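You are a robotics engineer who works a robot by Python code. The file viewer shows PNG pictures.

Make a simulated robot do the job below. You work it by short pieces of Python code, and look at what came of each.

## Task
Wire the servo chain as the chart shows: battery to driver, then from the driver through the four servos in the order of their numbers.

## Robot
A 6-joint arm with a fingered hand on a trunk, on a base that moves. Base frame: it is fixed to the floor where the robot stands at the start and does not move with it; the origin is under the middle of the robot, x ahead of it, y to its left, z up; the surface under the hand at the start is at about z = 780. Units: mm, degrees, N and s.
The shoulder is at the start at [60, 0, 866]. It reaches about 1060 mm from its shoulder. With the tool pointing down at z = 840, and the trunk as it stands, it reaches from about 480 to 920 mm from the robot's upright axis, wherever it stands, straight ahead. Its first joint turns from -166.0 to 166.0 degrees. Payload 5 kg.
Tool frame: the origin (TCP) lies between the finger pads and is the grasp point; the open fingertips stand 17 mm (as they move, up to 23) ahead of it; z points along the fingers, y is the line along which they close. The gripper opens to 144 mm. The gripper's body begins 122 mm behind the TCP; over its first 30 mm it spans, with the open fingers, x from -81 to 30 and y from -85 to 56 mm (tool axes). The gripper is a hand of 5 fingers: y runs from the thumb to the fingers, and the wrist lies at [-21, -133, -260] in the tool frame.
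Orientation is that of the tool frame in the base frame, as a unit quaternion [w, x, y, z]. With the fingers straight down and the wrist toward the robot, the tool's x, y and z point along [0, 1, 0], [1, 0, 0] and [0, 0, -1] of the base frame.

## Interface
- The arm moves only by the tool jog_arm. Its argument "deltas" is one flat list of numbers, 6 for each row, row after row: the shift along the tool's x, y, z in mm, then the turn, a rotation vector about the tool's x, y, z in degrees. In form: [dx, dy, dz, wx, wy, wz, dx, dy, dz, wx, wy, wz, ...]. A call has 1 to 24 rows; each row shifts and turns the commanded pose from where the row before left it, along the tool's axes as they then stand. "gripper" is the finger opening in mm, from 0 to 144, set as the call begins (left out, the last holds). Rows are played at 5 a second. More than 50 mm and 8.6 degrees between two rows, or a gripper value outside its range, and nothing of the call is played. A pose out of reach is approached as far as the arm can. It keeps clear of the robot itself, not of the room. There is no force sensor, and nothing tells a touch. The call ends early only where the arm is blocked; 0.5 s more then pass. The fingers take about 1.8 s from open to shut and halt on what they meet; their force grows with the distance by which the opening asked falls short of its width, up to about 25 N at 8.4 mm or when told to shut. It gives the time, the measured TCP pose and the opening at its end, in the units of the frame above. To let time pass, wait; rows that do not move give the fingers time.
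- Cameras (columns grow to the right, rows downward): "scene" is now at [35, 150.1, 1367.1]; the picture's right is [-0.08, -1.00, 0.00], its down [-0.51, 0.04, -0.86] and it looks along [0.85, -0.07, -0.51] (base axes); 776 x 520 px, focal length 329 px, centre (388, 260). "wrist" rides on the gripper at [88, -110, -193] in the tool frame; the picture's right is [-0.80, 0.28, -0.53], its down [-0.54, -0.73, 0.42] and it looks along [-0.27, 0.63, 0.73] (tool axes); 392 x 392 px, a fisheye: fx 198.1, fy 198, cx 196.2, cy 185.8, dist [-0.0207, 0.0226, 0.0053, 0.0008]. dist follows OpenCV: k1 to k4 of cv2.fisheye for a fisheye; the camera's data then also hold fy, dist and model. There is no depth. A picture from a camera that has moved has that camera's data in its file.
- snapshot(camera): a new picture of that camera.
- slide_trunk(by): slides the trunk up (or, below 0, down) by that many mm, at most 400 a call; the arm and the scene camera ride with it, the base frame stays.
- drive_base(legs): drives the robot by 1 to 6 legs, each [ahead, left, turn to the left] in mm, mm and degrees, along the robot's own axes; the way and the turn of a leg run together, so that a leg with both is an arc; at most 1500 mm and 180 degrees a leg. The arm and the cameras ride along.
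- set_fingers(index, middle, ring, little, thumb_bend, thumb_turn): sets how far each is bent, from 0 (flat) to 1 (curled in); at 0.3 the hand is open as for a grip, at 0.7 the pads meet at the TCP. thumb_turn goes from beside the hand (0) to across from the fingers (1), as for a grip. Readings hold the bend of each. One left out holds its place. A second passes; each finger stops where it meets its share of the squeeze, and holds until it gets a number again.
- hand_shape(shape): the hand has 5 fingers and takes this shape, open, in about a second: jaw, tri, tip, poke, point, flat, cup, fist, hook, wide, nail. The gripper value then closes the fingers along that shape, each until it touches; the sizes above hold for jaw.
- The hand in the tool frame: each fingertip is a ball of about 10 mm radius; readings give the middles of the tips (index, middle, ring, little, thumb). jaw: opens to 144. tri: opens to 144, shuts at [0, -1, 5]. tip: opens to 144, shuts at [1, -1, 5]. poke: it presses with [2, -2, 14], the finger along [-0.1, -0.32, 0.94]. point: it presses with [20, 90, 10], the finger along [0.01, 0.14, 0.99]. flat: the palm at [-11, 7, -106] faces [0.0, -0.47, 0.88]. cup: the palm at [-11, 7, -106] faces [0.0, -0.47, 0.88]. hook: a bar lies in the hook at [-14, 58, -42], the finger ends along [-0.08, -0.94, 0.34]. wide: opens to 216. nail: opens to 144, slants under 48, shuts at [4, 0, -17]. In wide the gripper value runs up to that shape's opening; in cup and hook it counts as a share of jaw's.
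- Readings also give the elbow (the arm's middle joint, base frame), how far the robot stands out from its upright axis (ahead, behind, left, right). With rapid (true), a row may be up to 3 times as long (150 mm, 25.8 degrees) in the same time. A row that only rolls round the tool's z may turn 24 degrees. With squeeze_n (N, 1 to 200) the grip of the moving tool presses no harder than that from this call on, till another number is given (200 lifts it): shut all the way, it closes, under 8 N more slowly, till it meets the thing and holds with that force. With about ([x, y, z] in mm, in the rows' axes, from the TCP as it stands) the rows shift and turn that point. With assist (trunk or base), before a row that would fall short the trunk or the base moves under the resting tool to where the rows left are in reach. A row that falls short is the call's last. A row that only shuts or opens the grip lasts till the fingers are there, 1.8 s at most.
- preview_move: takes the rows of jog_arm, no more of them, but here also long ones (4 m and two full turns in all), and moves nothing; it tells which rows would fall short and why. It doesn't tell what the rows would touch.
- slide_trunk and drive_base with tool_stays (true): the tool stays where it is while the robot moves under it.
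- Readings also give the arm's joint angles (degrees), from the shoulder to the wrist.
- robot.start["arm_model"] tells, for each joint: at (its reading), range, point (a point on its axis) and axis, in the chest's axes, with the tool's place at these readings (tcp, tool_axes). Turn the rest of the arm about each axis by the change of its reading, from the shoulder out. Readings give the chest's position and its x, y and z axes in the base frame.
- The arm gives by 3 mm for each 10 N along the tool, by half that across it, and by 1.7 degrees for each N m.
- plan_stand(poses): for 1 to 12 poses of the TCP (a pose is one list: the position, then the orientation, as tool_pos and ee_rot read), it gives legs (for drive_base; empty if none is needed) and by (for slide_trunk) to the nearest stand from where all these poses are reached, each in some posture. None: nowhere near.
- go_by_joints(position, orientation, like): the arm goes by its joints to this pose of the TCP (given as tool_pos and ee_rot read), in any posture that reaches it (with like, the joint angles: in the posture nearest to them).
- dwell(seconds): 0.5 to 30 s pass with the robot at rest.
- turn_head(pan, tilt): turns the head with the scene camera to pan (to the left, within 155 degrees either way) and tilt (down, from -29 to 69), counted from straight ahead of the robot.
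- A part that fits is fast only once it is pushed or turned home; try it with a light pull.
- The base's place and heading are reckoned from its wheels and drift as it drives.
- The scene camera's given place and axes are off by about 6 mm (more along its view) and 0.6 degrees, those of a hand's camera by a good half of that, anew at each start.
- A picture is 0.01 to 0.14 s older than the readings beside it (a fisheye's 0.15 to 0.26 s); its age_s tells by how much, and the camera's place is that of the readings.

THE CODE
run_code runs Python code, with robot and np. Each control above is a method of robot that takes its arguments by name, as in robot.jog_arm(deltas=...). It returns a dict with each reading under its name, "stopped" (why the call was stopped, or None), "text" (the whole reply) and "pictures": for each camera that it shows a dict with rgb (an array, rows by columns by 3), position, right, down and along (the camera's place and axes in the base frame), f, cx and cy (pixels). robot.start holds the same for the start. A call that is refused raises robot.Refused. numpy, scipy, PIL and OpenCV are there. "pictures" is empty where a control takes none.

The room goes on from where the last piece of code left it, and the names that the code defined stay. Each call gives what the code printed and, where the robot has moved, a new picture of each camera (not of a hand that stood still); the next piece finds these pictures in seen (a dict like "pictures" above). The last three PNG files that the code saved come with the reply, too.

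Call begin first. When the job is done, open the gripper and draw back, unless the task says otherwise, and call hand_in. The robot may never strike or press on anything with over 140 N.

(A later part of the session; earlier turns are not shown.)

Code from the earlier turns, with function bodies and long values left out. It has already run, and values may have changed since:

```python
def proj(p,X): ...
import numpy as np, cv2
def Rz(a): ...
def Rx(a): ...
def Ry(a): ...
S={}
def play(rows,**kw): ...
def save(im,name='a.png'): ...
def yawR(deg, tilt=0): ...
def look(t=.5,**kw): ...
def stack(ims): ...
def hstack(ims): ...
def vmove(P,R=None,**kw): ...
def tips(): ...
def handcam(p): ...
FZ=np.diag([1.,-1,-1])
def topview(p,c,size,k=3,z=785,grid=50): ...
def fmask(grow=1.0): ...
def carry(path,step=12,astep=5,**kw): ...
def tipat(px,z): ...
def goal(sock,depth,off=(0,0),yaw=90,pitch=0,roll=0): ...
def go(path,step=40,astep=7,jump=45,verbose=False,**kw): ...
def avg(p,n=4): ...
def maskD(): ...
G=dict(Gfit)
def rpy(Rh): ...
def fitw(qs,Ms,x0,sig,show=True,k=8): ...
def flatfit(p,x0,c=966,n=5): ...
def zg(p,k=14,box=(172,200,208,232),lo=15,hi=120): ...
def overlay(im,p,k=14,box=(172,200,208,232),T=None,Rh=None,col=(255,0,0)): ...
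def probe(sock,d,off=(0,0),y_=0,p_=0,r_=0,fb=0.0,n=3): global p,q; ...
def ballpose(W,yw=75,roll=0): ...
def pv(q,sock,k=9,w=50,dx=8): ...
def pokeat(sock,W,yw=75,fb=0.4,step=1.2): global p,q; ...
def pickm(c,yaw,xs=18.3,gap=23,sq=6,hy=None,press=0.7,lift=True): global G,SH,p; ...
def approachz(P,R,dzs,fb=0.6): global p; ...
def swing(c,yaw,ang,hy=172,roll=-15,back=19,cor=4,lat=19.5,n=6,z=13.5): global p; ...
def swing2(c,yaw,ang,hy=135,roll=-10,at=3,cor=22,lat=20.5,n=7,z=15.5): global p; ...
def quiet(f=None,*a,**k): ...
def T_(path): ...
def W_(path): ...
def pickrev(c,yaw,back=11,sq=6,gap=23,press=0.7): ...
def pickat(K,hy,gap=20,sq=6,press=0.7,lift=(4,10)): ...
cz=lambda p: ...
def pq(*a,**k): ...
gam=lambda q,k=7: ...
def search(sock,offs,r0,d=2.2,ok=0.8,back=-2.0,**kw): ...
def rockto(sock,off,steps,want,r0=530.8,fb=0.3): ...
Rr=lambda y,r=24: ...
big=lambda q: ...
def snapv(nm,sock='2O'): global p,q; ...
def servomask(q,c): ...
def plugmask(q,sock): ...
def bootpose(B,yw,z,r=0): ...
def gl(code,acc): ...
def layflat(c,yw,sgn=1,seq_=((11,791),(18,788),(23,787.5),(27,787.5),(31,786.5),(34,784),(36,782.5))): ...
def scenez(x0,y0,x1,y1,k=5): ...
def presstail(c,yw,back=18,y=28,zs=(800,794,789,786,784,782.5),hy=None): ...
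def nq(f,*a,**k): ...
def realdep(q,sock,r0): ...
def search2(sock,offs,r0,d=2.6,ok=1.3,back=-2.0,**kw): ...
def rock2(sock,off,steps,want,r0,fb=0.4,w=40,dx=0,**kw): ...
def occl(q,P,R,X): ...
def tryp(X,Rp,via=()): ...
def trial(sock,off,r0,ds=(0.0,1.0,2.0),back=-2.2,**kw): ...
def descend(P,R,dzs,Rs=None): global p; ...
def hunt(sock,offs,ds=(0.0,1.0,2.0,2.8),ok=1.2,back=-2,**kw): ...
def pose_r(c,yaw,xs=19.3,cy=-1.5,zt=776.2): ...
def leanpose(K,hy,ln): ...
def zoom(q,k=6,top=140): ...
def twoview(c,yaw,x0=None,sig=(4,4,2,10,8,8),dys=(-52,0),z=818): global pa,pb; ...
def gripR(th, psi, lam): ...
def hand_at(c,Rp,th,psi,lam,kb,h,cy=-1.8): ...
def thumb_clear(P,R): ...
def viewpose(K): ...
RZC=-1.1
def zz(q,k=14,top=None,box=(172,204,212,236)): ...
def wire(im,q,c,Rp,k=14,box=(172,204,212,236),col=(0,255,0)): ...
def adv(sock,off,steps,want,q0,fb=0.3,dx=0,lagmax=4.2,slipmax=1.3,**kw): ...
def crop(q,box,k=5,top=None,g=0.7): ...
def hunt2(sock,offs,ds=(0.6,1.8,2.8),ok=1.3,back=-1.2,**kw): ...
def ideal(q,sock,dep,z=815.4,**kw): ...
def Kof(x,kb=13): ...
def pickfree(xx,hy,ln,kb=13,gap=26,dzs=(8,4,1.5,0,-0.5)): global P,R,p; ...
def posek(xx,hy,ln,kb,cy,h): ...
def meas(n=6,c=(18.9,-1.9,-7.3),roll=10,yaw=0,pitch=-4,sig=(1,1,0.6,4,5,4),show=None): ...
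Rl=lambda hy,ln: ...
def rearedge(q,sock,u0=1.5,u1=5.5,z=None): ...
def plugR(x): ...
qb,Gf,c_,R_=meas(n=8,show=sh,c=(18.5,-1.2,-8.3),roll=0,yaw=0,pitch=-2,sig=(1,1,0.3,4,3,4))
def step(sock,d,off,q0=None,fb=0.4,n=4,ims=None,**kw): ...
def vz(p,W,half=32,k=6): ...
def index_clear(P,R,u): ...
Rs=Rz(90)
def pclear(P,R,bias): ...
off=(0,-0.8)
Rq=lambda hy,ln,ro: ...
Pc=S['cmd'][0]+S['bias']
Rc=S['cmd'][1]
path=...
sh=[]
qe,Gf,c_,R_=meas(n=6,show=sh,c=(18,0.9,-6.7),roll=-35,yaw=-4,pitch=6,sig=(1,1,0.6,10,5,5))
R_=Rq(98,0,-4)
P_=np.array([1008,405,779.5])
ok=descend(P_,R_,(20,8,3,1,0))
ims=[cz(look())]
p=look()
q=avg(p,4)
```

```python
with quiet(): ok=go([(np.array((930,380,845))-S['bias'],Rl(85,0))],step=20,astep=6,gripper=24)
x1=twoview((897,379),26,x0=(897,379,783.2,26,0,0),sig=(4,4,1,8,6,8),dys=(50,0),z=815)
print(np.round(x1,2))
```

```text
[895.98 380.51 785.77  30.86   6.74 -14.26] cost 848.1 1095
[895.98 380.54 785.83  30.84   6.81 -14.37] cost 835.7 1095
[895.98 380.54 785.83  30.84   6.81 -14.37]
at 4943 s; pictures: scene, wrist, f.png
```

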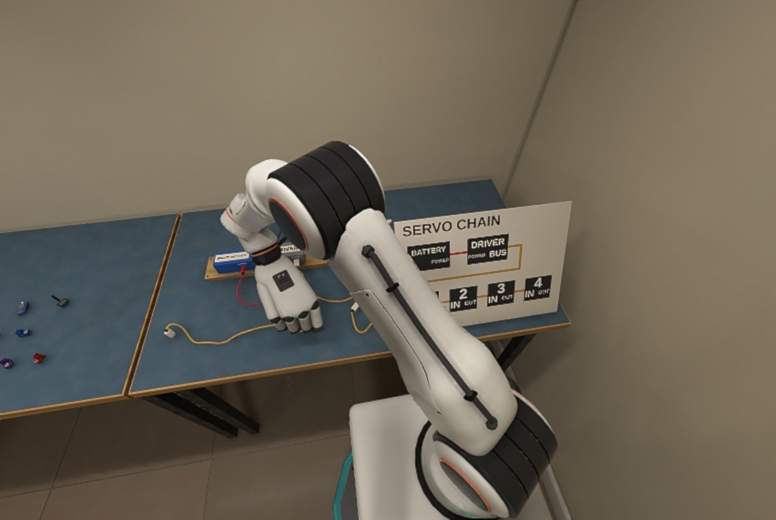

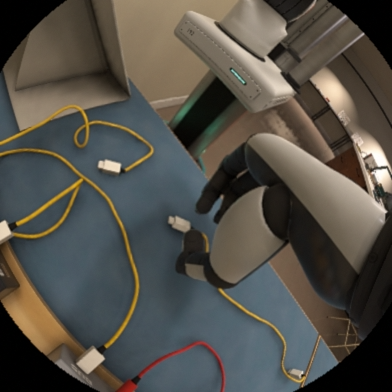

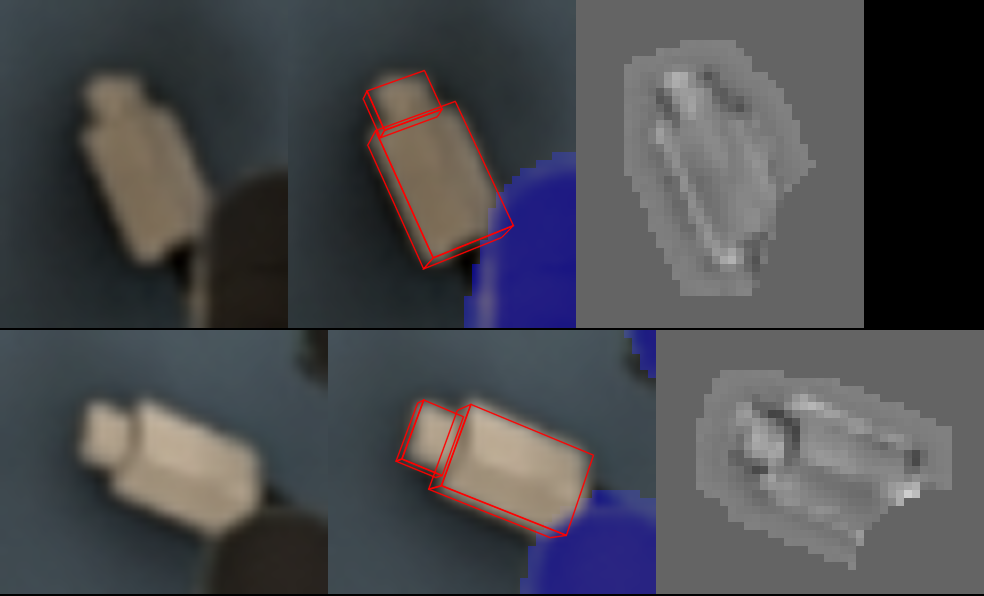

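```python
def views(c,yaw,dys=(50,0),z=815,back=20):
    qs=[]
    for dy in dys:
        R_=yawR(yaw+dy); P_=np.array([c[0],c[1],z])-R_@np.array((back,4,0))
        with quiet(): ok=go([(P_-S['bias'],R_)],step=15,astep=6)
        if not ok: print('refused',dy); continue
        with quiet(): qs.append(avg(look(),4))
    return qs
def multifit(qs,c,yaw,rolls=(-40,-15,0,15,35,60,90),pitch=3):
    res=[]
    for r in rolls:
        z=779.1+7*abs(np.sin(np.radians(r)))+4*abs(np.cos(np.radians(r)))
        import io,contextlib,re as re_
        buf=io.StringIO()
        with contextlib.redirect_stdout(buf):
            x,ims=fitw(qs,[fmask(2)]*len(qs),(c[0],c[1],z,yaw,pitch,r),(4,4,1.5,8,8,10))
            x,ims=fitw(qs,[fmask(2)]*len(qs),x,(4,4,1.5,8,8,10))
        cost=float(re_.findall(r'cost ([\d.]+)',buf.getvalue())[-1]); res.append((cost,x,ims)); print(r,np.round(x,1),cost)
    res.sort(key=lambda t:t[0]); save(stack(res[0][2]),'f.png'); return res[0][1]
qs=views((896,380),29,dys=(0,55),back=12)
x1=multifit(qs,(896,380),29)
```

```text
-40 [896.2 380.4 786.1  35.3  -0.4 -41.4] 654.6
-15 [896.2 380.5 785.2  33.8   1.  -14.7] 581.0
0 [896.2 380.5 785.1  33.7   1.  -14.7] 580.7
15 [896.  380.4 786.3  30.5   5.8  23.6] 218.1
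35 [896.  380.4 786.3  30.6   5.7  23.6] 217.9
60 [894.5 384.8 790.5  27.3   5.8  62.1] 3663.4
90 [896.2 380.8 785.7  31.7   7.5 101.1] 650.6
at 4947 s; pictures: scene, wrist, f.png
```

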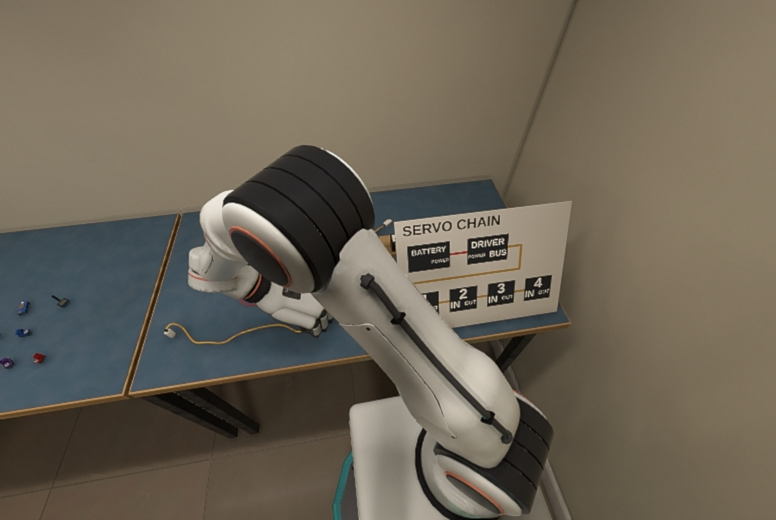

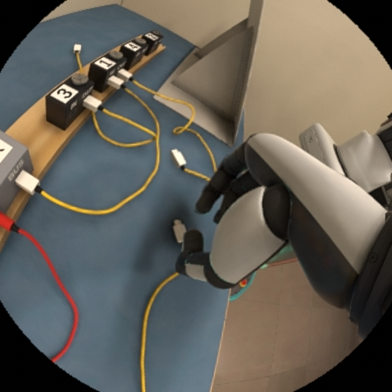

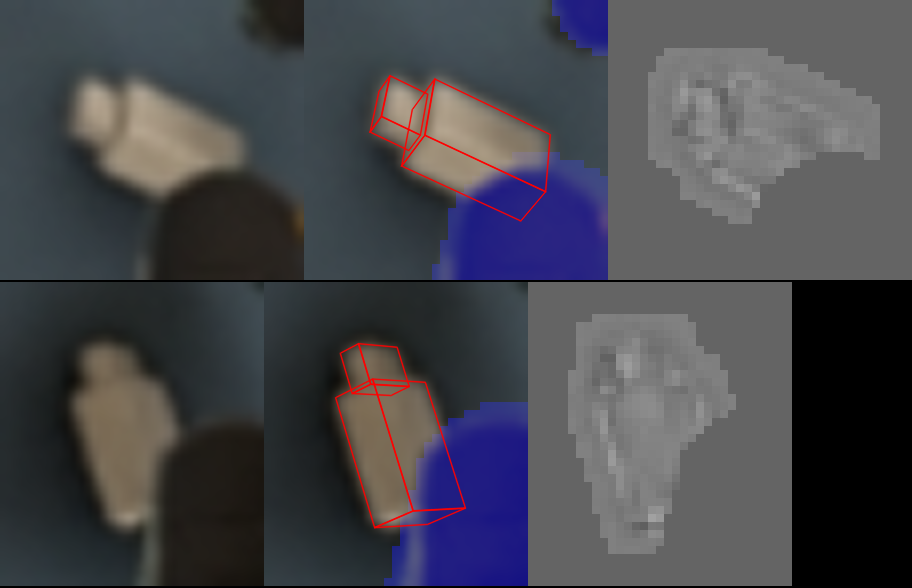

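```python
c=np.array(x1[:3]); Rp=plugR(x1)
def hand_w(c,Rp,th,psi,lam,kb,h,cy=-1.3):
    # like hand_at, but yaw/lean taken about the hand's own axes after the roll
    R=Rp@Rx(th)@Ry(lam)@Rz(psi)@FZ.T; K=np.array(c,float)-kb*Rp[:,0]
    return K-R@np.array([3.7,cy,-h]),R
P1,R1=hand_at(c,Rp,-24.5,2,2,16.3,11.2,-1.3); print(P1.round(1),R1.round(2),index_clear(*hand_at((951,568,815.4),Rs,-24.5,2,2,16.3,11.2,-1.3),951))
print(W_([(P1+[0,0,28]-S['bias'],R1),(P1-S['bias'],R1)]))
with quiet(): vmove(P1+[0,0,32],R1,step=10,astep=5,gripper=25)
p=look(); S['bias']=p['Pv']-S['cmd'][0]
ok=descend(P1,R1@Rz(RZC),(22,15,10,6))
p=look(); q=avg(p,4)
x3,im_=fitw([q],[fmask(2)],x1,(3,3,0.1,2,0.5,1))
c=np.array(x3[:3]); Rp=plugR(x3); P1,R1=hand_at(c,Rp,-24.5,2,2,16.3,11.2,-1.3)
ok=descend(P1,R1@Rz(RZC),(3,1.2,0))
p=look(); q0=avg(p,4)
x4,im_=fitw([q0],[fmask(2)],x3,(3,3,0.1,2,0.5,1))
print('K',(p['Rv'].T@(Kof(x4,16.3)-p['Pv'])).round(1), rpy(p['Rv'].T@plugR(x4)).round(1))
save(zoom(q0,k=5,top=160),'a.png'); save(stack(im_),'f.png')
```

```text
[878.6 368.2 777.2] [[ 0.83  0.55 -0.09]
 [ 0.54 -0.84 -0.07]
 [-0.12  0.01 -0.99]] 0.954744434077341
(True, 0.0, {})
22 [1.02 2.3  0.04] [-0.2   0.17 -1.33] 0 24.9
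15 [-0.32  1.36  1.17] [-0.26  0.3  -1.36] 0 24.9
10 [ 0.86 -1.55 -0.09] [-0.26  0.15 -1.37] 0 24.9
6 [-1.58  0.92  0.23] [-0.24  0.15 -1.4 ] 0 24.9
[895.96 380.48 786.28  30.62   5.42  23.71] cost 272.8 593
3 [ 1.49 -0.28 -1.32] [-0.03  0.38 -0.99] 0 24.9
1.2 [-0.2  -0.54  0.85] [-0.05  0.22 -0.9 ] 0 24.9
0 [ 0.4   1.28 -0.86] [-0.    0.25 -0.81] 0 24.9
[897.96 381.56 786.27  31.47   5.41  25.78] cost 432.3 617
K [  4.9  -0.1 -12.2] [-26.2  -1.3  -2. ]
at 4959 s; pictures: scene, wrist, a.png, f.png
```

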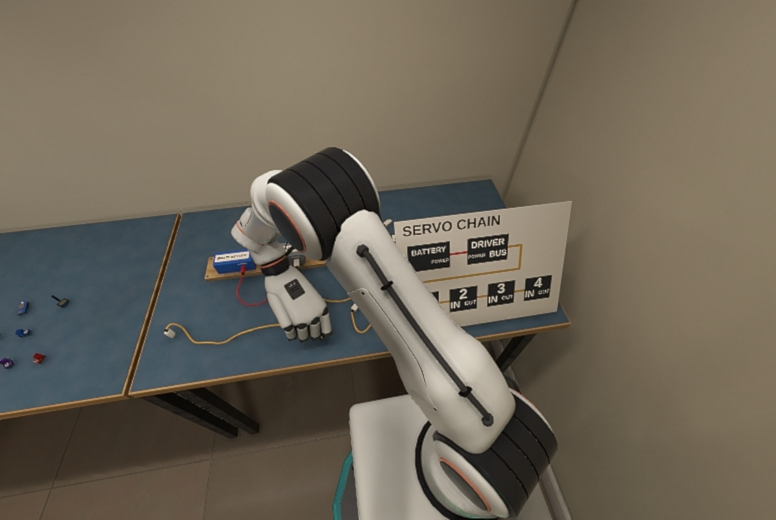

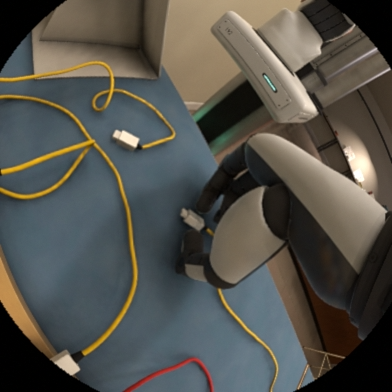

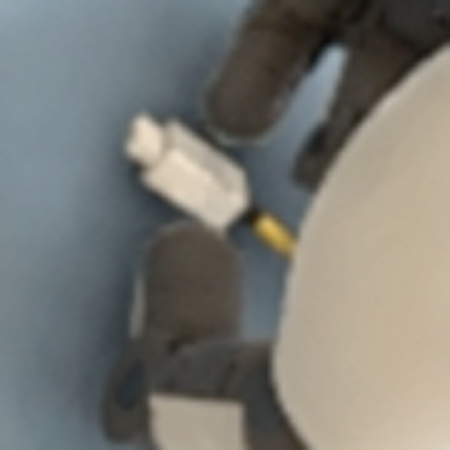

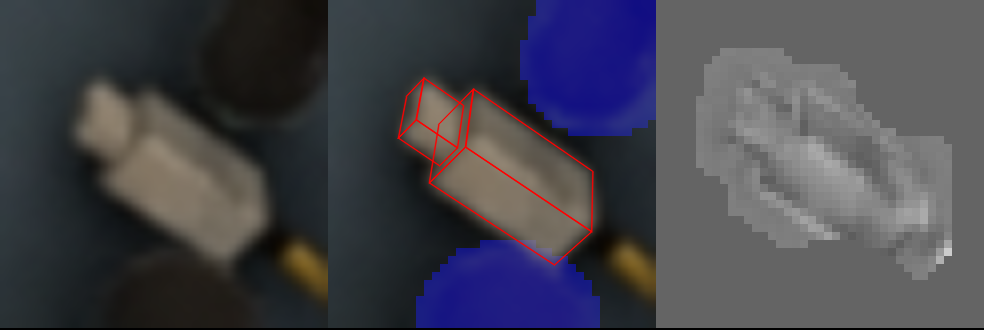

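```python
for r in (24,34,45):
    x5,im_=fitw([q0],[fmask(2)],(897.5,381.3,786.5,31,5,r),(3,3,0.5,4,3,8))
    print('K',(q0['Rv'].T@(Kof(x5,16.3)-q0['Pv'])).round(1), rpy(q0['Rv'].T@plugR(x5)).round(1))
save(stack(im_),'f.png'); save(hstack([zoom(q,k=6,top=160),zoom(q0,k=6,top=160)]),'a.png')
```

```text
[897.97 381.62 786.34  31.58   5.29  25.99] cost 427.5 617
K [  4.9  -0.1 -12.2] [-26.4  -1.2  -2.1]
[897.98 381.64 786.36  31.43   5.49  26.37] cost 429.9 617
K [  4.9  -0.2 -12.3] [-26.8  -1.4  -2. ]
[897.94 381.38 786.05  31.25   5.71  26.49] cost 434.9 617
K [  4.8  -0.  -12.1] [-27.   -1.7  -1.9]
at 4959 s; pictures: f.png, a.png
```

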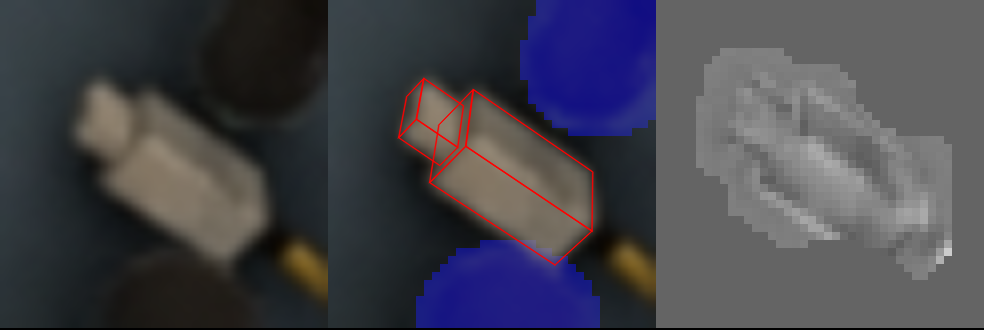

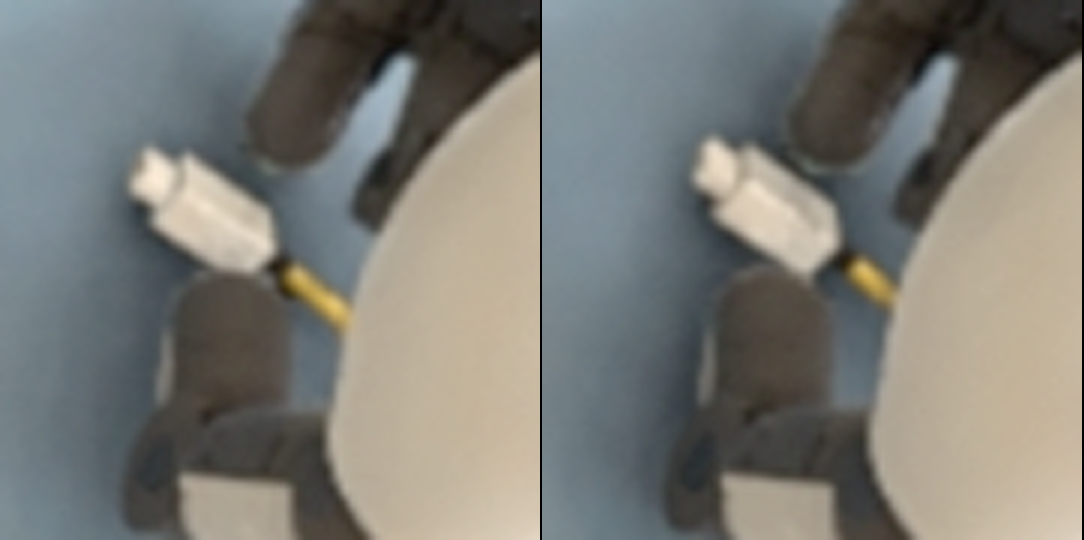

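```python
Pc=S['cmd'][0]+S['bias']; Rc=S['cmd'][1]
with quiet(): vmove(Pc+Rc@np.array([0.3,1.1,-0.9]),Rc,step=1); play([[0]*6],gripper=18,squeeze_n=2)
p=look(); q0=avg(p,4)
x4,im_=fitw([q0],[fmask(2)],x5,(3,3,0.1,2,0.5,2))
print('K',(p['Rv'].T@(Kof(x4,16.3)-p['Pv'])).round(1), rpy(p['Rv'].T@plugR(x4)).round(1),tips())
ims=[zz(q0,k=8,box=(174,200,214,240))]
for sq in (2,4,8):
    with quiet(): play([[0]*6]*3,gripper=0,squeeze_n=sq)
    p=look(); q=avg(p,5); ims.append(zz(q,k=8,box=(174,200,214,240))); print(sq,tips())
qa=q
x6,im_=fitw([qa],[maskD()],x4,(2,2,0.3,3,2,5))
print('K',(p['Rv'].T@(Kof(x6,16.3)-p['Pv'])).round(1),'tip',(p['Rv'].T@(Kof(x6,-7)-p['Pv'])).round(1), rpy(p['Rv'].T@plugR(x6)).round(1))
save(hstack(ims),'a.png'); save(stack(im_),'f.png')
```

```text
[898.13 379.   786.06  30.82   5.64  24.45] cost 309.3 517
K [ 3.5 -0.7 -9.8] [-25.  -2.  -2.] ([4.2, 19.1, -16.2], [3.3, -21.1, -18.1], 18.5)
2 ([4.0, 15.2, -14.0], [3.7, -18.2, -17.8], 9.8)
4 ([4.5, 13.6, -16.0], [3.2, -16.9, -18.7], 9.5)
8 ([5.3, 14.0, -17.1], [3.9, -15.7, -18.8], 9.9)
[897.13 378.   786.21  32.61   1.15  30.87] cost 279.2 387
K [ 4.  -0.3 -8. ] tip [ 27.2   0.1 -10.2] [-31.2   2.   -5.2]
at 4966 s; pictures: scene, wrist, a.png, f.png
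```

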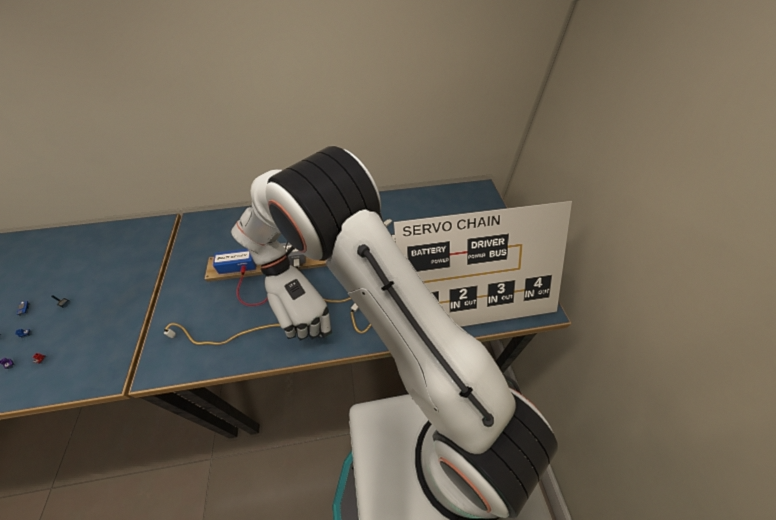

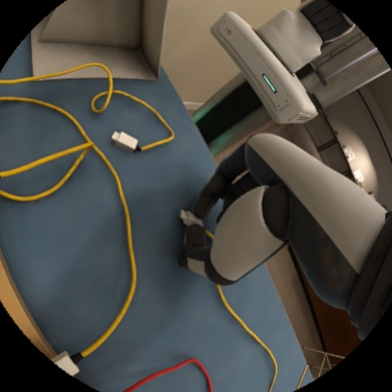

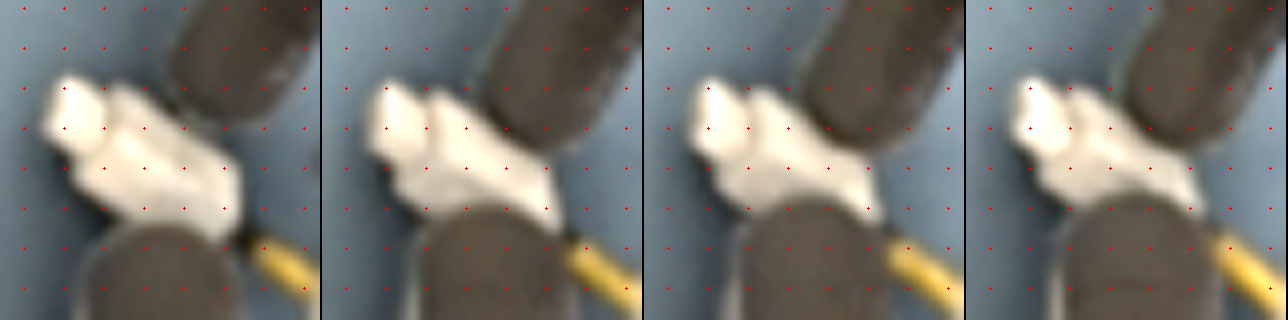

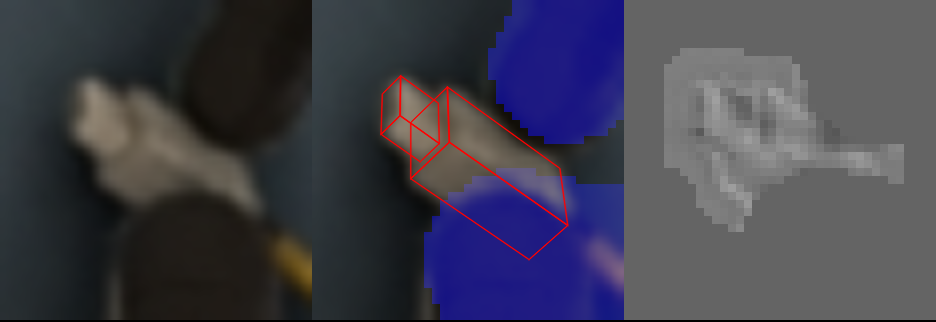

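```python
with quiet(): play([[0]*6]*2,gripper=18,squeeze_n=4)
for it in range(4):
    p=look(); q0=avg(p,4)
    with quiet(): x4,im_=fitw([q0],[fmask(2)],x4,(3,3,0.1,2,0.5,2))
    K_=p['Rv'].T@(Kof(x4,16.8)-p['Pv']); print('K',K_.round(1), rpy(p['Rv'].T@plugR(x4)).round(1),np.round(x4,1))
    er=K_-np.array([3.7,-1.3,-11.9])
    if np.abs(er).max()<0.7: break
    Pc=S['cmd'][0]+S['bias']; Rc=S['cmd'][1]
    with quiet(): vmove(Pc+Rc@(0.6*er),Rc,step=1)
ims=[zz(q0,k=8,box=(174,200,214,240))]
for sq in (2,4,8):
    with quiet(): play([[0]*6]*3,gripper=0,squeeze_n=sq)
    p=look(); q=avg(p,5); ims.append(zz(q,k=8,box=(174,200,214,240))); print(sq,tips())
qa=q
x6,im_=fitw([qa],[maskD()],x4,(2,2,0.3,3,2,5))
print('K',(p['Rv'].T@(Kof(x6,16.8)-p['Pv'])).round(1),'tip',(p['Rv'].T@(Kof(x6,-7)-p['Pv'])).round(1), rpy(p['Rv'].T@plugR(x6)).round(1))
print('tip before',(p['Rv'].T@(Kof(x4,-7)-p['Pv'])).round(1))
save(hstack(ims),'a.png'); save(stack(im_),'f.png')
```

```text
K [  3.6  -1.3 -10. ] [-24.6  -0.9  -2.1] [896.7 379.4 786.1  31.7   5.2  24.2]
K [  3.8  -1.7 -11.3] [-24.8  -0.2  -2.3] [896.7 379.  786.1  32.3   4.7  24.3]
2 ([3.6, 15.7, -16.7], [3.2, -18.1, -18.4], 12.1)
4 ([3.9, 15.7, -16.2], [2.6, -15.7, -18.0], 11.2)
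8 ([4.4, 15.5, -15.7], [4.2, -15.4, -19.2], 11.2)
[899.09 378.72 785.95  28.97   0.37  43.  ] cost 266.8 371
K [  4.9  -0.1 -11.1] tip [ 28.5   1.8 -13.7] [-43.4   1.   -7.6]
tip before [ 26.7  -0.1 -13.1]
at 4974 s; pictures: scene, wrist, a.png, f.png
```

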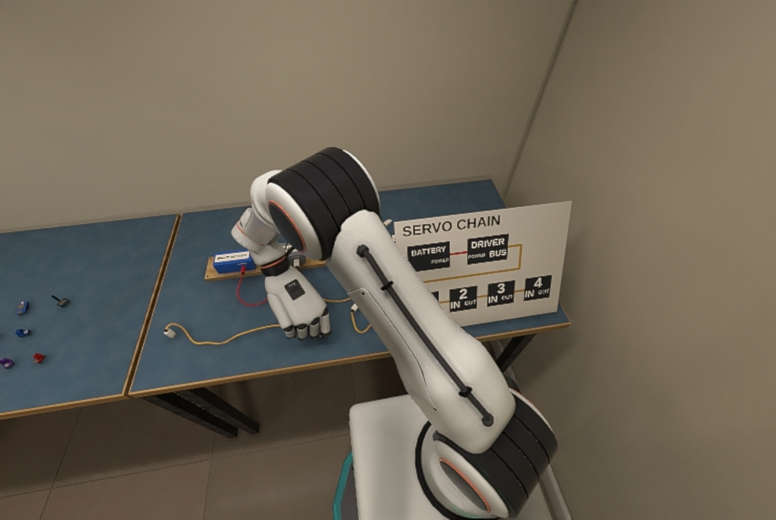

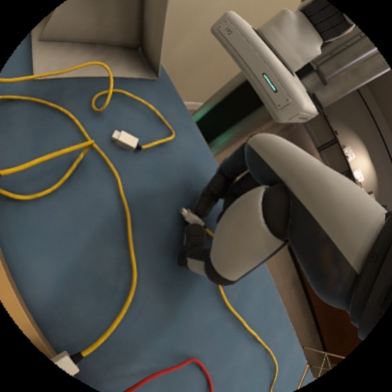

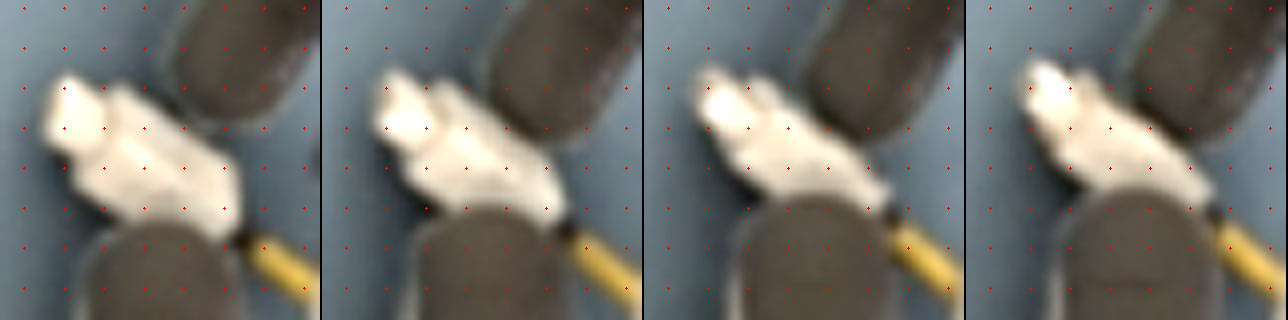

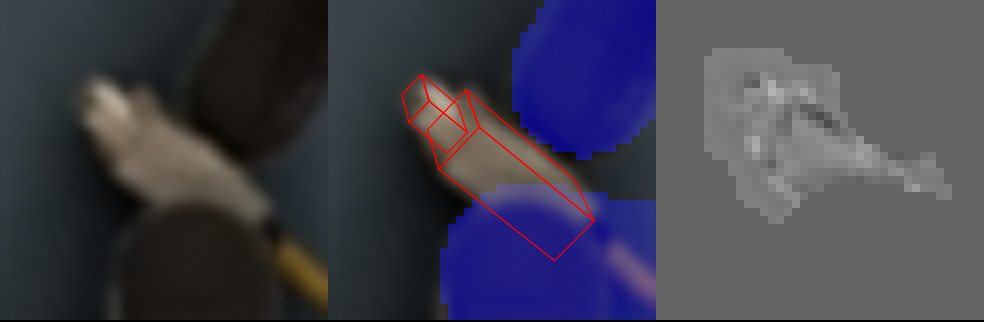

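```python
with quiet(): play([[0]*6]*2,gripper=19,squeeze_n=4)
Pc=S['cmd'][0]+S['bias']; Rc=S['cmd'][1]
with quiet(): vmove(Pc+[0,0,5],Rc,step=2)
p=look(); q0=avg(p,4); x4,im_=fitw([q0],[fmask(2)],x4,(3,3,0.1,3,1,4))
P1,R1=hand_at(x4[:3],plugR(x4),-12,2,2,15.5,8.0,-1.3)
S['bias']=p['Pv']-S['cmd'][0]
ok=descend(P1,R1@Rz(RZC),(5,2.5,1))
def settle(x4,want,kb,n=4,tol=0.6):
    for it in range(n):
        p=look(); q0=avg(p,4)
        with quiet(): x4,im_=fitw([q0],[fmask(2)],x4,(3,3,0.1,2,0.5,2))
        K_=p['Rv'].T@(Kof(x4,kb)-p['Pv']); print('K',K_.round(1), rpy(p['Rv'].T@plugR(x4)).round(1),np.round(x4,1),tips())
        er=K_-np.array(want)
        if np.abs(er).max()<tol or it==n-1: break
        Pc=S['cmd'][0]+S['bias']; Rc=S['cmd'][1]
        with quiet(): vmove(Pc+Rc@(0.6*er),Rc,step=1)
    return x4,p,q0
x4,p,q0=settle(x4,(3.7,-1.3,-8.0),15.5)
ims=[zz(q0,k=8,box=(174,200,214,240))]
for sq in (3,6,10):
    with quiet(): play([[0]*6]*3,gripper=0,squeeze_n=sq)
    p=look(); q=avg(p,5); ims.append(zz(q,k=8,box=(174,200,214,240))); print(sq,tips())
qa=q
x6,im_=fitw([qa],[maskD()],x4,(2,2,0.3,3,2,6))
print('K',(p['Rv'].T@(Kof(x6,15.5)-p['Pv'])).round(1),'tip',(p['Rv'].T@(Kof(x6,-7)-p['Pv'])).round(1), rpy(p['Rv'].T@plugR(x6)).round(1))
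print('tip before',(p['Rv'].T@(Kof(x4,-7)-p['Pv'])).round(1))
save(hstack(ims),'a.png'); save(stack(im_),'f.png')
```

```text
[898.11 381.54 786.09  32.06   5.65  24.05] cost 143.5 520
5 [-0.7  -3.02 -0.57] [-0.09  0.06 -1.02] 0 19.5
K [ 5.1 -2.  -3.3] [-12.2  -2.4  -2.5] [897.3 380.2 786.1  31.5   5.2  24.3] ([3.2, 20.9, -15.3], [3.9, -19.6, -18.0], 19.5)
K [ 4.  -1.1 -5.7] [-14.1  -1.5  -2.5] [897.4 379.9 786.2  32.2   4.9  26.1] ([3.2, 20.9, -15.3], [3.9, -19.6, -18.0], 19.5)
K [ 3.1 -0.2 -5.8] [-13.8  -1.3  -2.2] [897.2 381.  786.2  32.5   5.1  25.8] ([3.2, 20.9, -15.3], [3.9, -19.6, -18.0], 19.5)
K [ 4.4 -2.2 -7.6] [-14.4  -1.4  -2.5] [897.7 381.2 786.2  32.4   4.8  26.3] ([4.0, 19.0, -16.1], [3.3, -20.4, -17.6], 19.4)
3 ([4.2, 14.3, -15.4], [3.1, -16.5, -18.4], 9.0)
6 ([5.2, 13.6, -16.4], [2.4, -15.7, -17.5], 8.6)
10 ([4.3, 14.3, -15.9], [3.1, -16.1, -17.8], 8.4)
[897.93 380.72 786.28  32.49   0.52  41.83] cost 269.5 396
K [ 4.1 -0.7 -7.1] tip [26.5 -0.3 -9.6] [-29.5   2.3  -5.9]
tip before [26.6 -0.7 -9. ]
at 4989 s; pictures: scene, wrist, a.png, f.png
```

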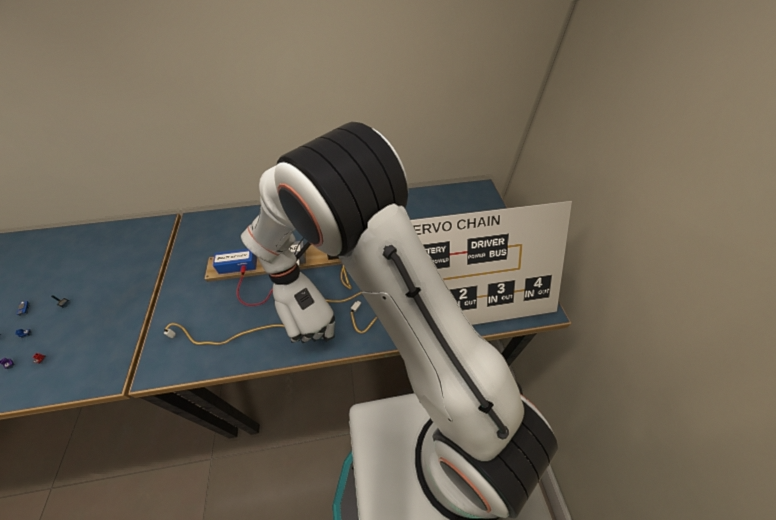

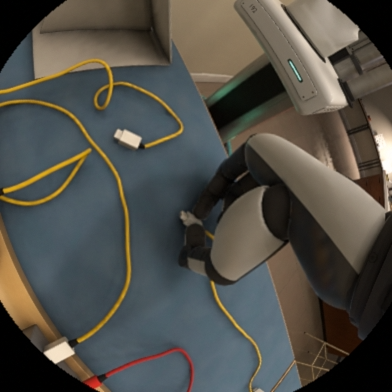

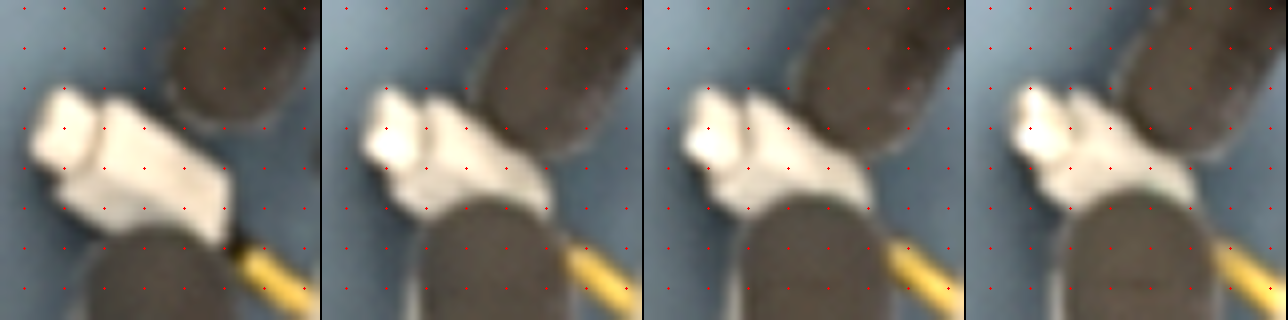

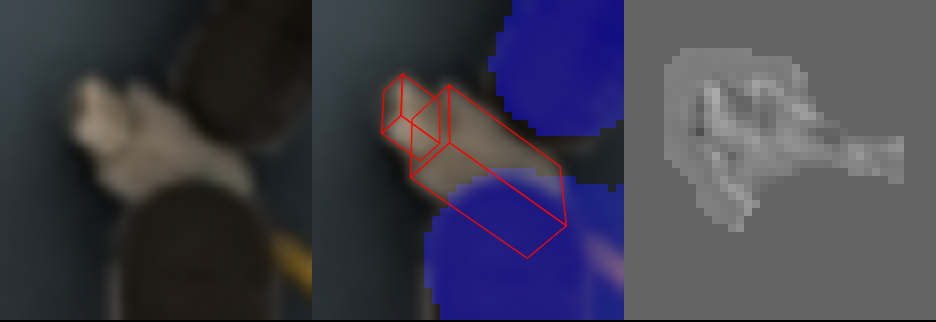

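```python
Pc=S['cmd'][0]+S['bias']; Rc=S['cmd'][1]
with quiet(): vmove(Pc+[0,0,8],Rc,step=3); vmove(Pc+[0,0,30],Rc,step=6)
sh=[]; qb,Gf,c_,R_=meas(n=8,show=sh,c=(19.6,-0.6,-8.4),roll=-29,yaw=1,pitch=-3,sig=(1,1,0.4,6,3,4))
Rp_=Rz(60); Rh=Rp_@(Rx(29)@FZ).T
with quiet(): ok=carry([(Pc+[15,20,60],Rq(50,4,-5)),((915,420,860),Rq(75,3,-20))],step=8,astep=3); robot.dwell(seconds=2)
qc,Gf,c_,R_=meas(n=8,show=sh,c=(19.6,-0.6,-8.4),roll=-29,yaw=1,pitch=-3,sig=(1,1,0.4,6,3,4))
save(hstack([zz(qa,k=11),zz(qb,k=11),zz(qc,k=11)]),'b.png'); save(stack(sh),'c.png')
```

```text
hand [ 1.21  1.07 -0.52  5.45  4.34 -7.44] tip [27.7  -0.13 -5.93] px [178.66 214.2 ] [183.8  217.57] rms 6.4 con 59
   c [20.74 -0.69 -6.48] rpy [-34.6  -6.4   1.1] gap 6.9 ([5.5, 13.3, -15.0], [4.0, -16.2, -18.2], 6.9) Pv [879.2 369.  808.1] 0
  hand [ -1.67  -1.8    1.2  -21.3   -2.6   10.43] tip [ 24.42  -1.92 -11.08] px [182.72 215.58] [187.58 218.2 ] rms 10.1 con 20
   c [ 17.58  -0.89 -10.01] rpy [-6.7  9.5 -7.7] gap 6.9 ([5.1, 12.8, -15.8], [4.4, -14.2, -17.9], 6.9) Pv [912.7 417.9 859.9] 4
at 4999 s; pictures: scene, wrist, b.png, c.png
```

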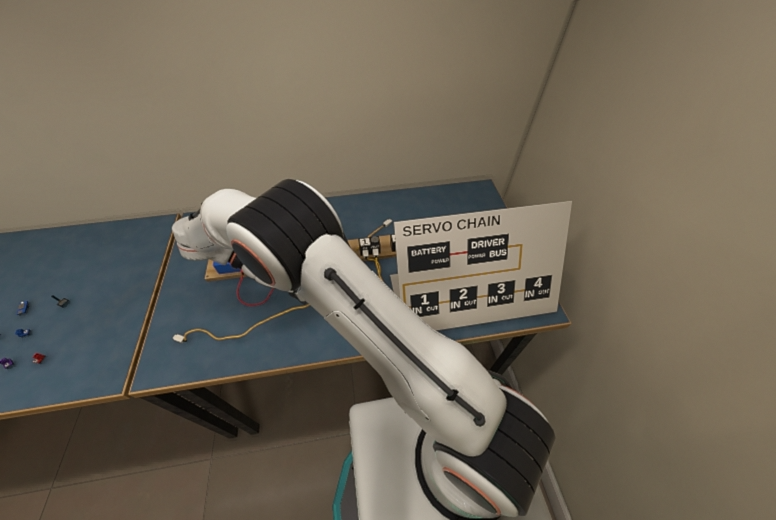

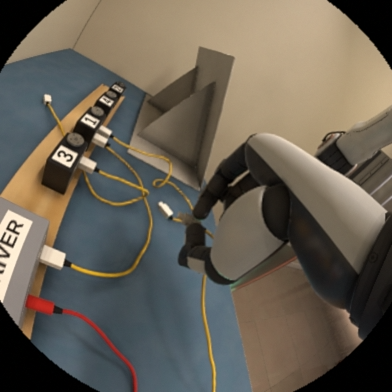

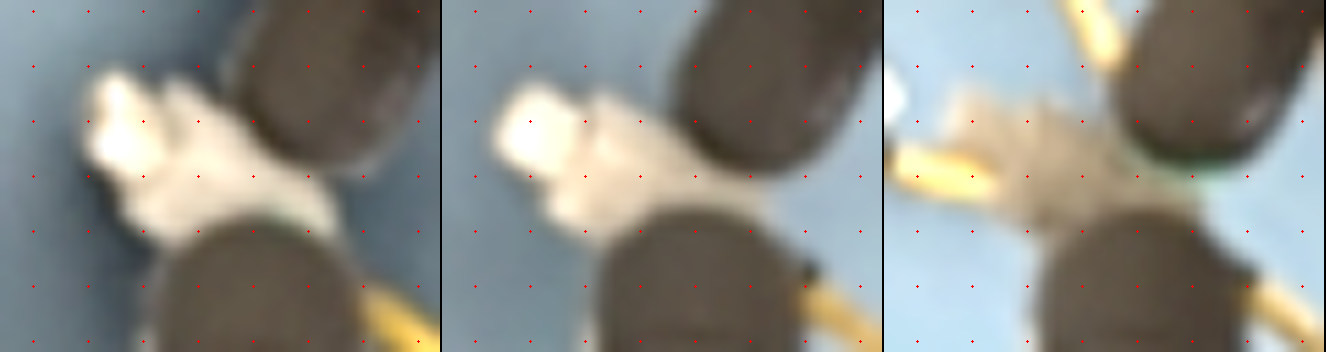

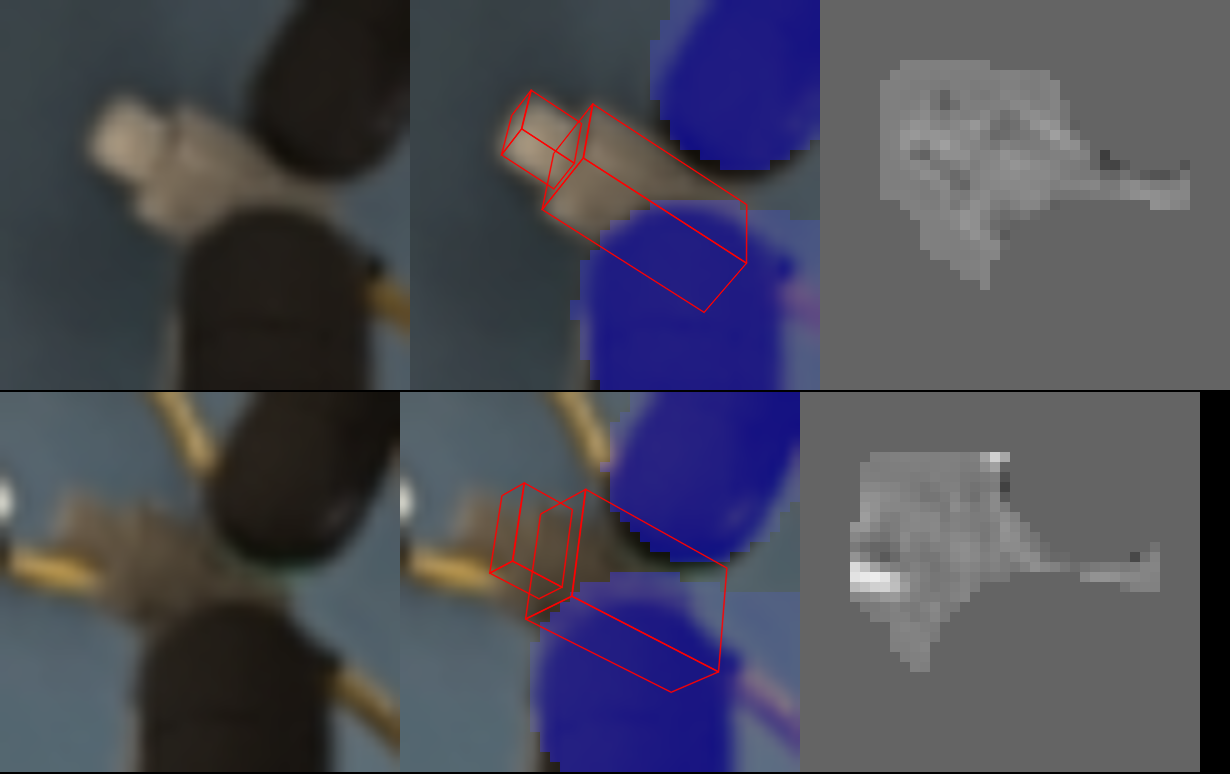

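```python
def setG(T,dirv,roll):
    x=np.array(dirv,float); x/=np.linalg.norm(x); R0=Rx(-roll)@FZ
    z=R0[:,2]-x*(R0[:,2]@x); z/=np.linalg.norm(z)
    G['T']=np.array(T,float); G['R']=np.c_[x,np.cross(z,x),z]
setG(tipat((178.66,214.2),-6.5),(1,0.04,0.01),-34.5); print(G['T'],rpy(G['R']).round(1))
for d in (-13,0,4,6.9):
    Pg,Rg=goal('3I',d,off=(0,-0.7)); print(d,pclear(Pg,Rg,np.array([0,-9,5.])),'thumb knuckle',(Pg+Rg@np.array([3,-45,-19])).round(1),round(index_clear(Pg,Rg,951),1))
Pg,Rg=goal('3I',-13,off=(0,-0.7))
p=look(); S['bias']=p['Pv']-S['cmd'][0]
with quiet(): ok=carry([(Pg+[-5,-35,45],Rg),(Pg+[0,-8,25],Rg)],step=7,astep=3)
p=look(); S['bias']=p['Pv']-S['cmd'][0]; print(ok,p['nf'])
if ok: ok=descend(Pg,Rg@Rz(RZC),(14,6,2,0))
sh=[]; qe,Gf,c_,R_=meas(n=8,show=sh,c=(20.8,-0.7,-6.5),roll=-34.5,yaw=-2,pitch=-1,sig=(0.7,0.7,0.4,4,2,3))
save(hstack([zz(qb,k=14),zz(qe,k=14)]),'b.png'); save(sh[0],'c.png'); save(scenez(290,225,370,305,10),'e.png')
```

```text
[27.87866452 -0.45892287 -6.5       ] [-34.5  -2.2  -0.8]
-13 (np.float64(0.0), {'board': (19, 'knuckles')}) thumb knuckle [908.2 528.2 800.6] 13.4
0 (np.float64(0.0), {'board': (9, 'knuckles')}) thumb knuckle [908.2 541.2 800.6] 8.8
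4 (np.float64(0.0), {'board': (6, 'knuckles')}) thumb knuckle [908.2 545.2 800.6] 8.7
6.9 (np.float64(0.0), {'board': (4, 'knuckles')}) thumb knuckle [908.2 548.1 800.6] 8.7
True 5
14 [ 0.73 -0.39  0.21] [ 0.15 -0.22 -0.8 ] 5 6.9
6 [ 0.82  0.4  -0.17] [ 0.09 -0.23 -0.74] 4 6.9
2 [-0.25  0.27 -0.2 ] [ 0.07 -0.23 -0.75] 4 6.9
0 [ 1.02 -0.39  0.14] [ 0.11 -0.21 -0.75] 4 6.9
  hand [  5.26  -0.12   4.   -40.72 -14.67  14.49] tip [ 31.79  -1.88 -16.34] px [179.43 210.59] [183.87 213.59] rms 8.8 con 20
   c [ 25.17  -0.9  -14.3 ] rpy [  7.9   5.9 -17.9] gap 6.9 ([5.1, 12.8, -15.8], [4.4, -14.2, -17.9], 6.9) Pv [957.1 526.8 810.6] 4
at 5010 s; pictures: scene, wrist, b.png, c.png, e.png
```

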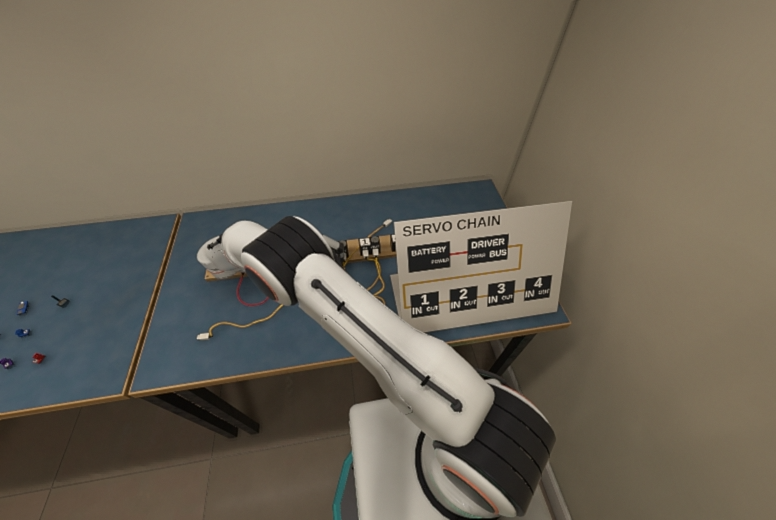

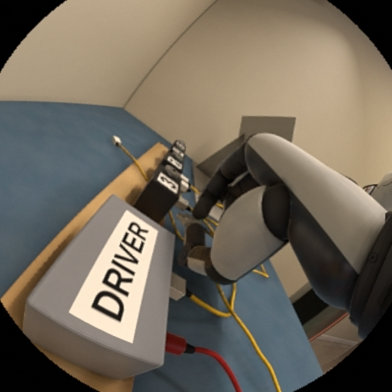

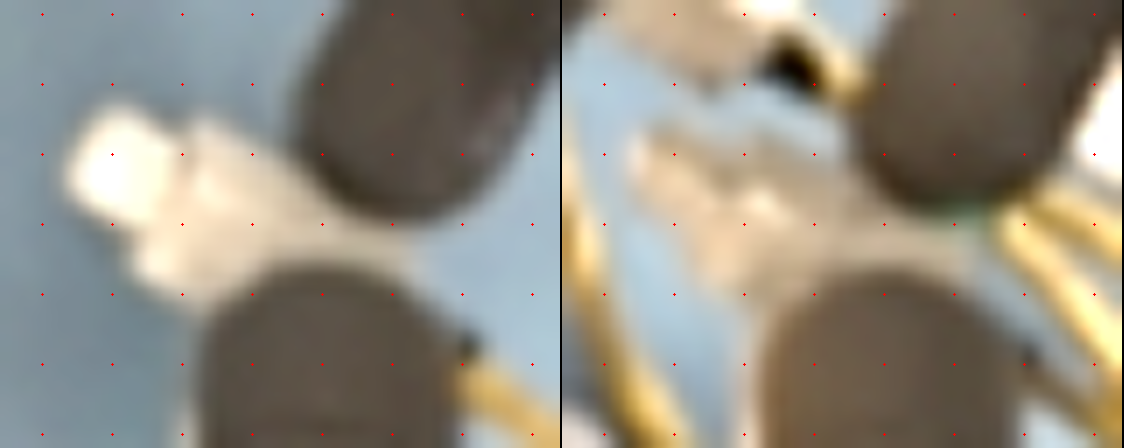

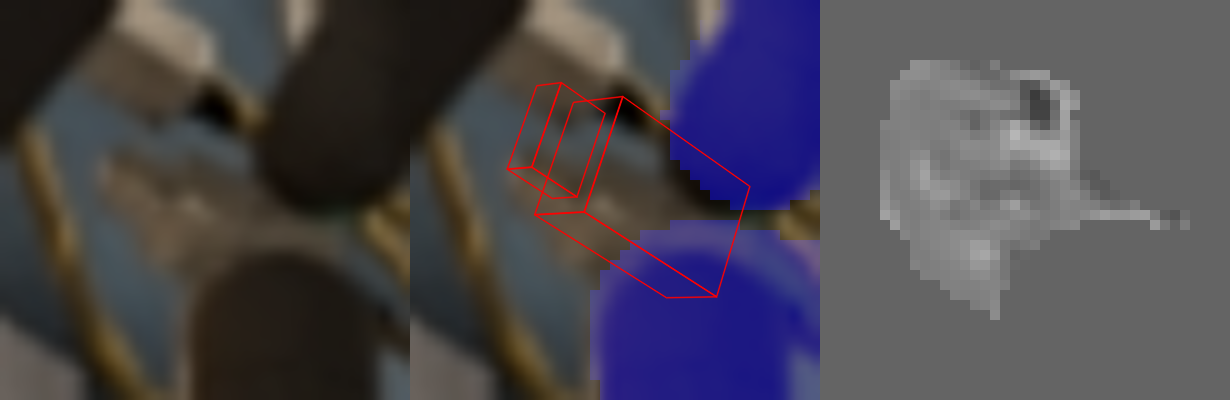

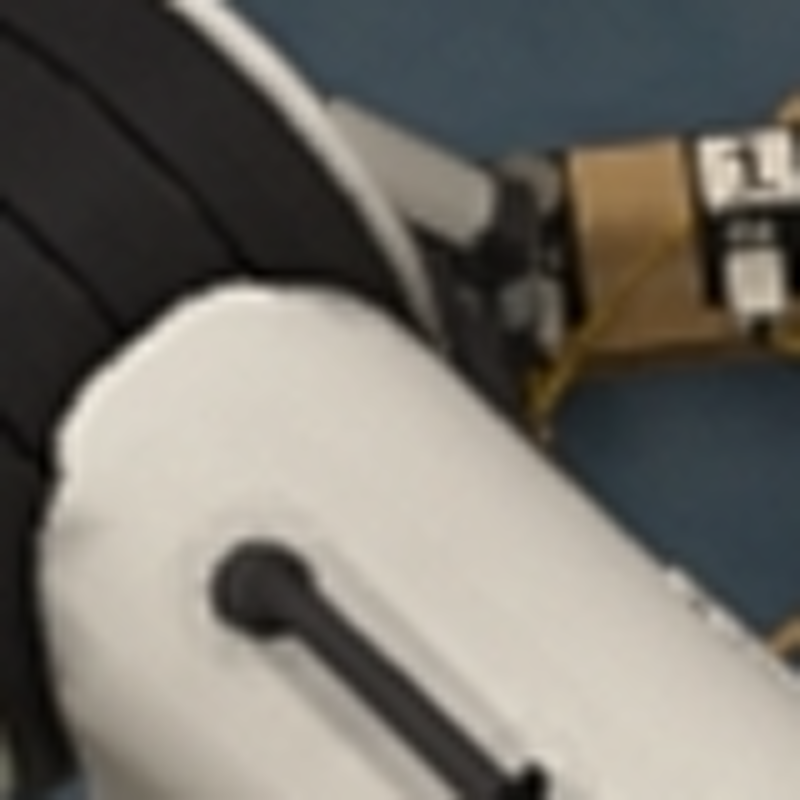

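```python
def rb(q,k=14,box=(172,204,212,236),G_=None):
    x0,y0,x1,y1=box; im=q['rgb'][y0:y1,x0:x1].astype(float)
    v=np.log((im[...,0]+8)/(im[...,2]+8)); v=cv2.resize(v,None,fx=k,fy=k,interpolation=cv2.INTER_CUBIC)
    g=(255*((v+0.4)/0.95).clip(0,1)).astype(np.uint8); o=np.dstack([g]*3).copy()
    l=cv2.resize(im[...,0],None,fx=k,fy=k,interpolation=cv2.INTER_CUBIC); l=(255*(l/np.percentile(l,97)).clip(0,1)).astype(np.uint8); o2=np.dstack([l]*3).copy()
    if G_ is not None:
        pc=handcam(q); Rh=G_['R']; T=G_['T']
        for (a,b,w,h) in ((-7,0,5.1,2),(-29,-7,7,4)):
            C=np.array([[x,y,z] for x in (a,b) for y in (-w,w) for z in (-h,h)]); px=np.array([proj(pc,T+Rh@c)[0] for c in C]); px=((px-[x0,y0]+0.5)*k).astype(int)
            for i in range(8):
                for j in range(i):
                    if bin(i^j).count('1')==1:
                        for oo in (o,o2): cv2.line(oo,tuple(px[i].tolist()),tuple(px[j].tolist()),(255,0,0),1)
    return np.vstack([o,o2])
save(hstack([rb(qb,12,G_=G),rb(qc,12,G_=G),rb(qe,12,G_=G)]),'b.png')
```

```text
at 5010 s; pictures: b.png
```

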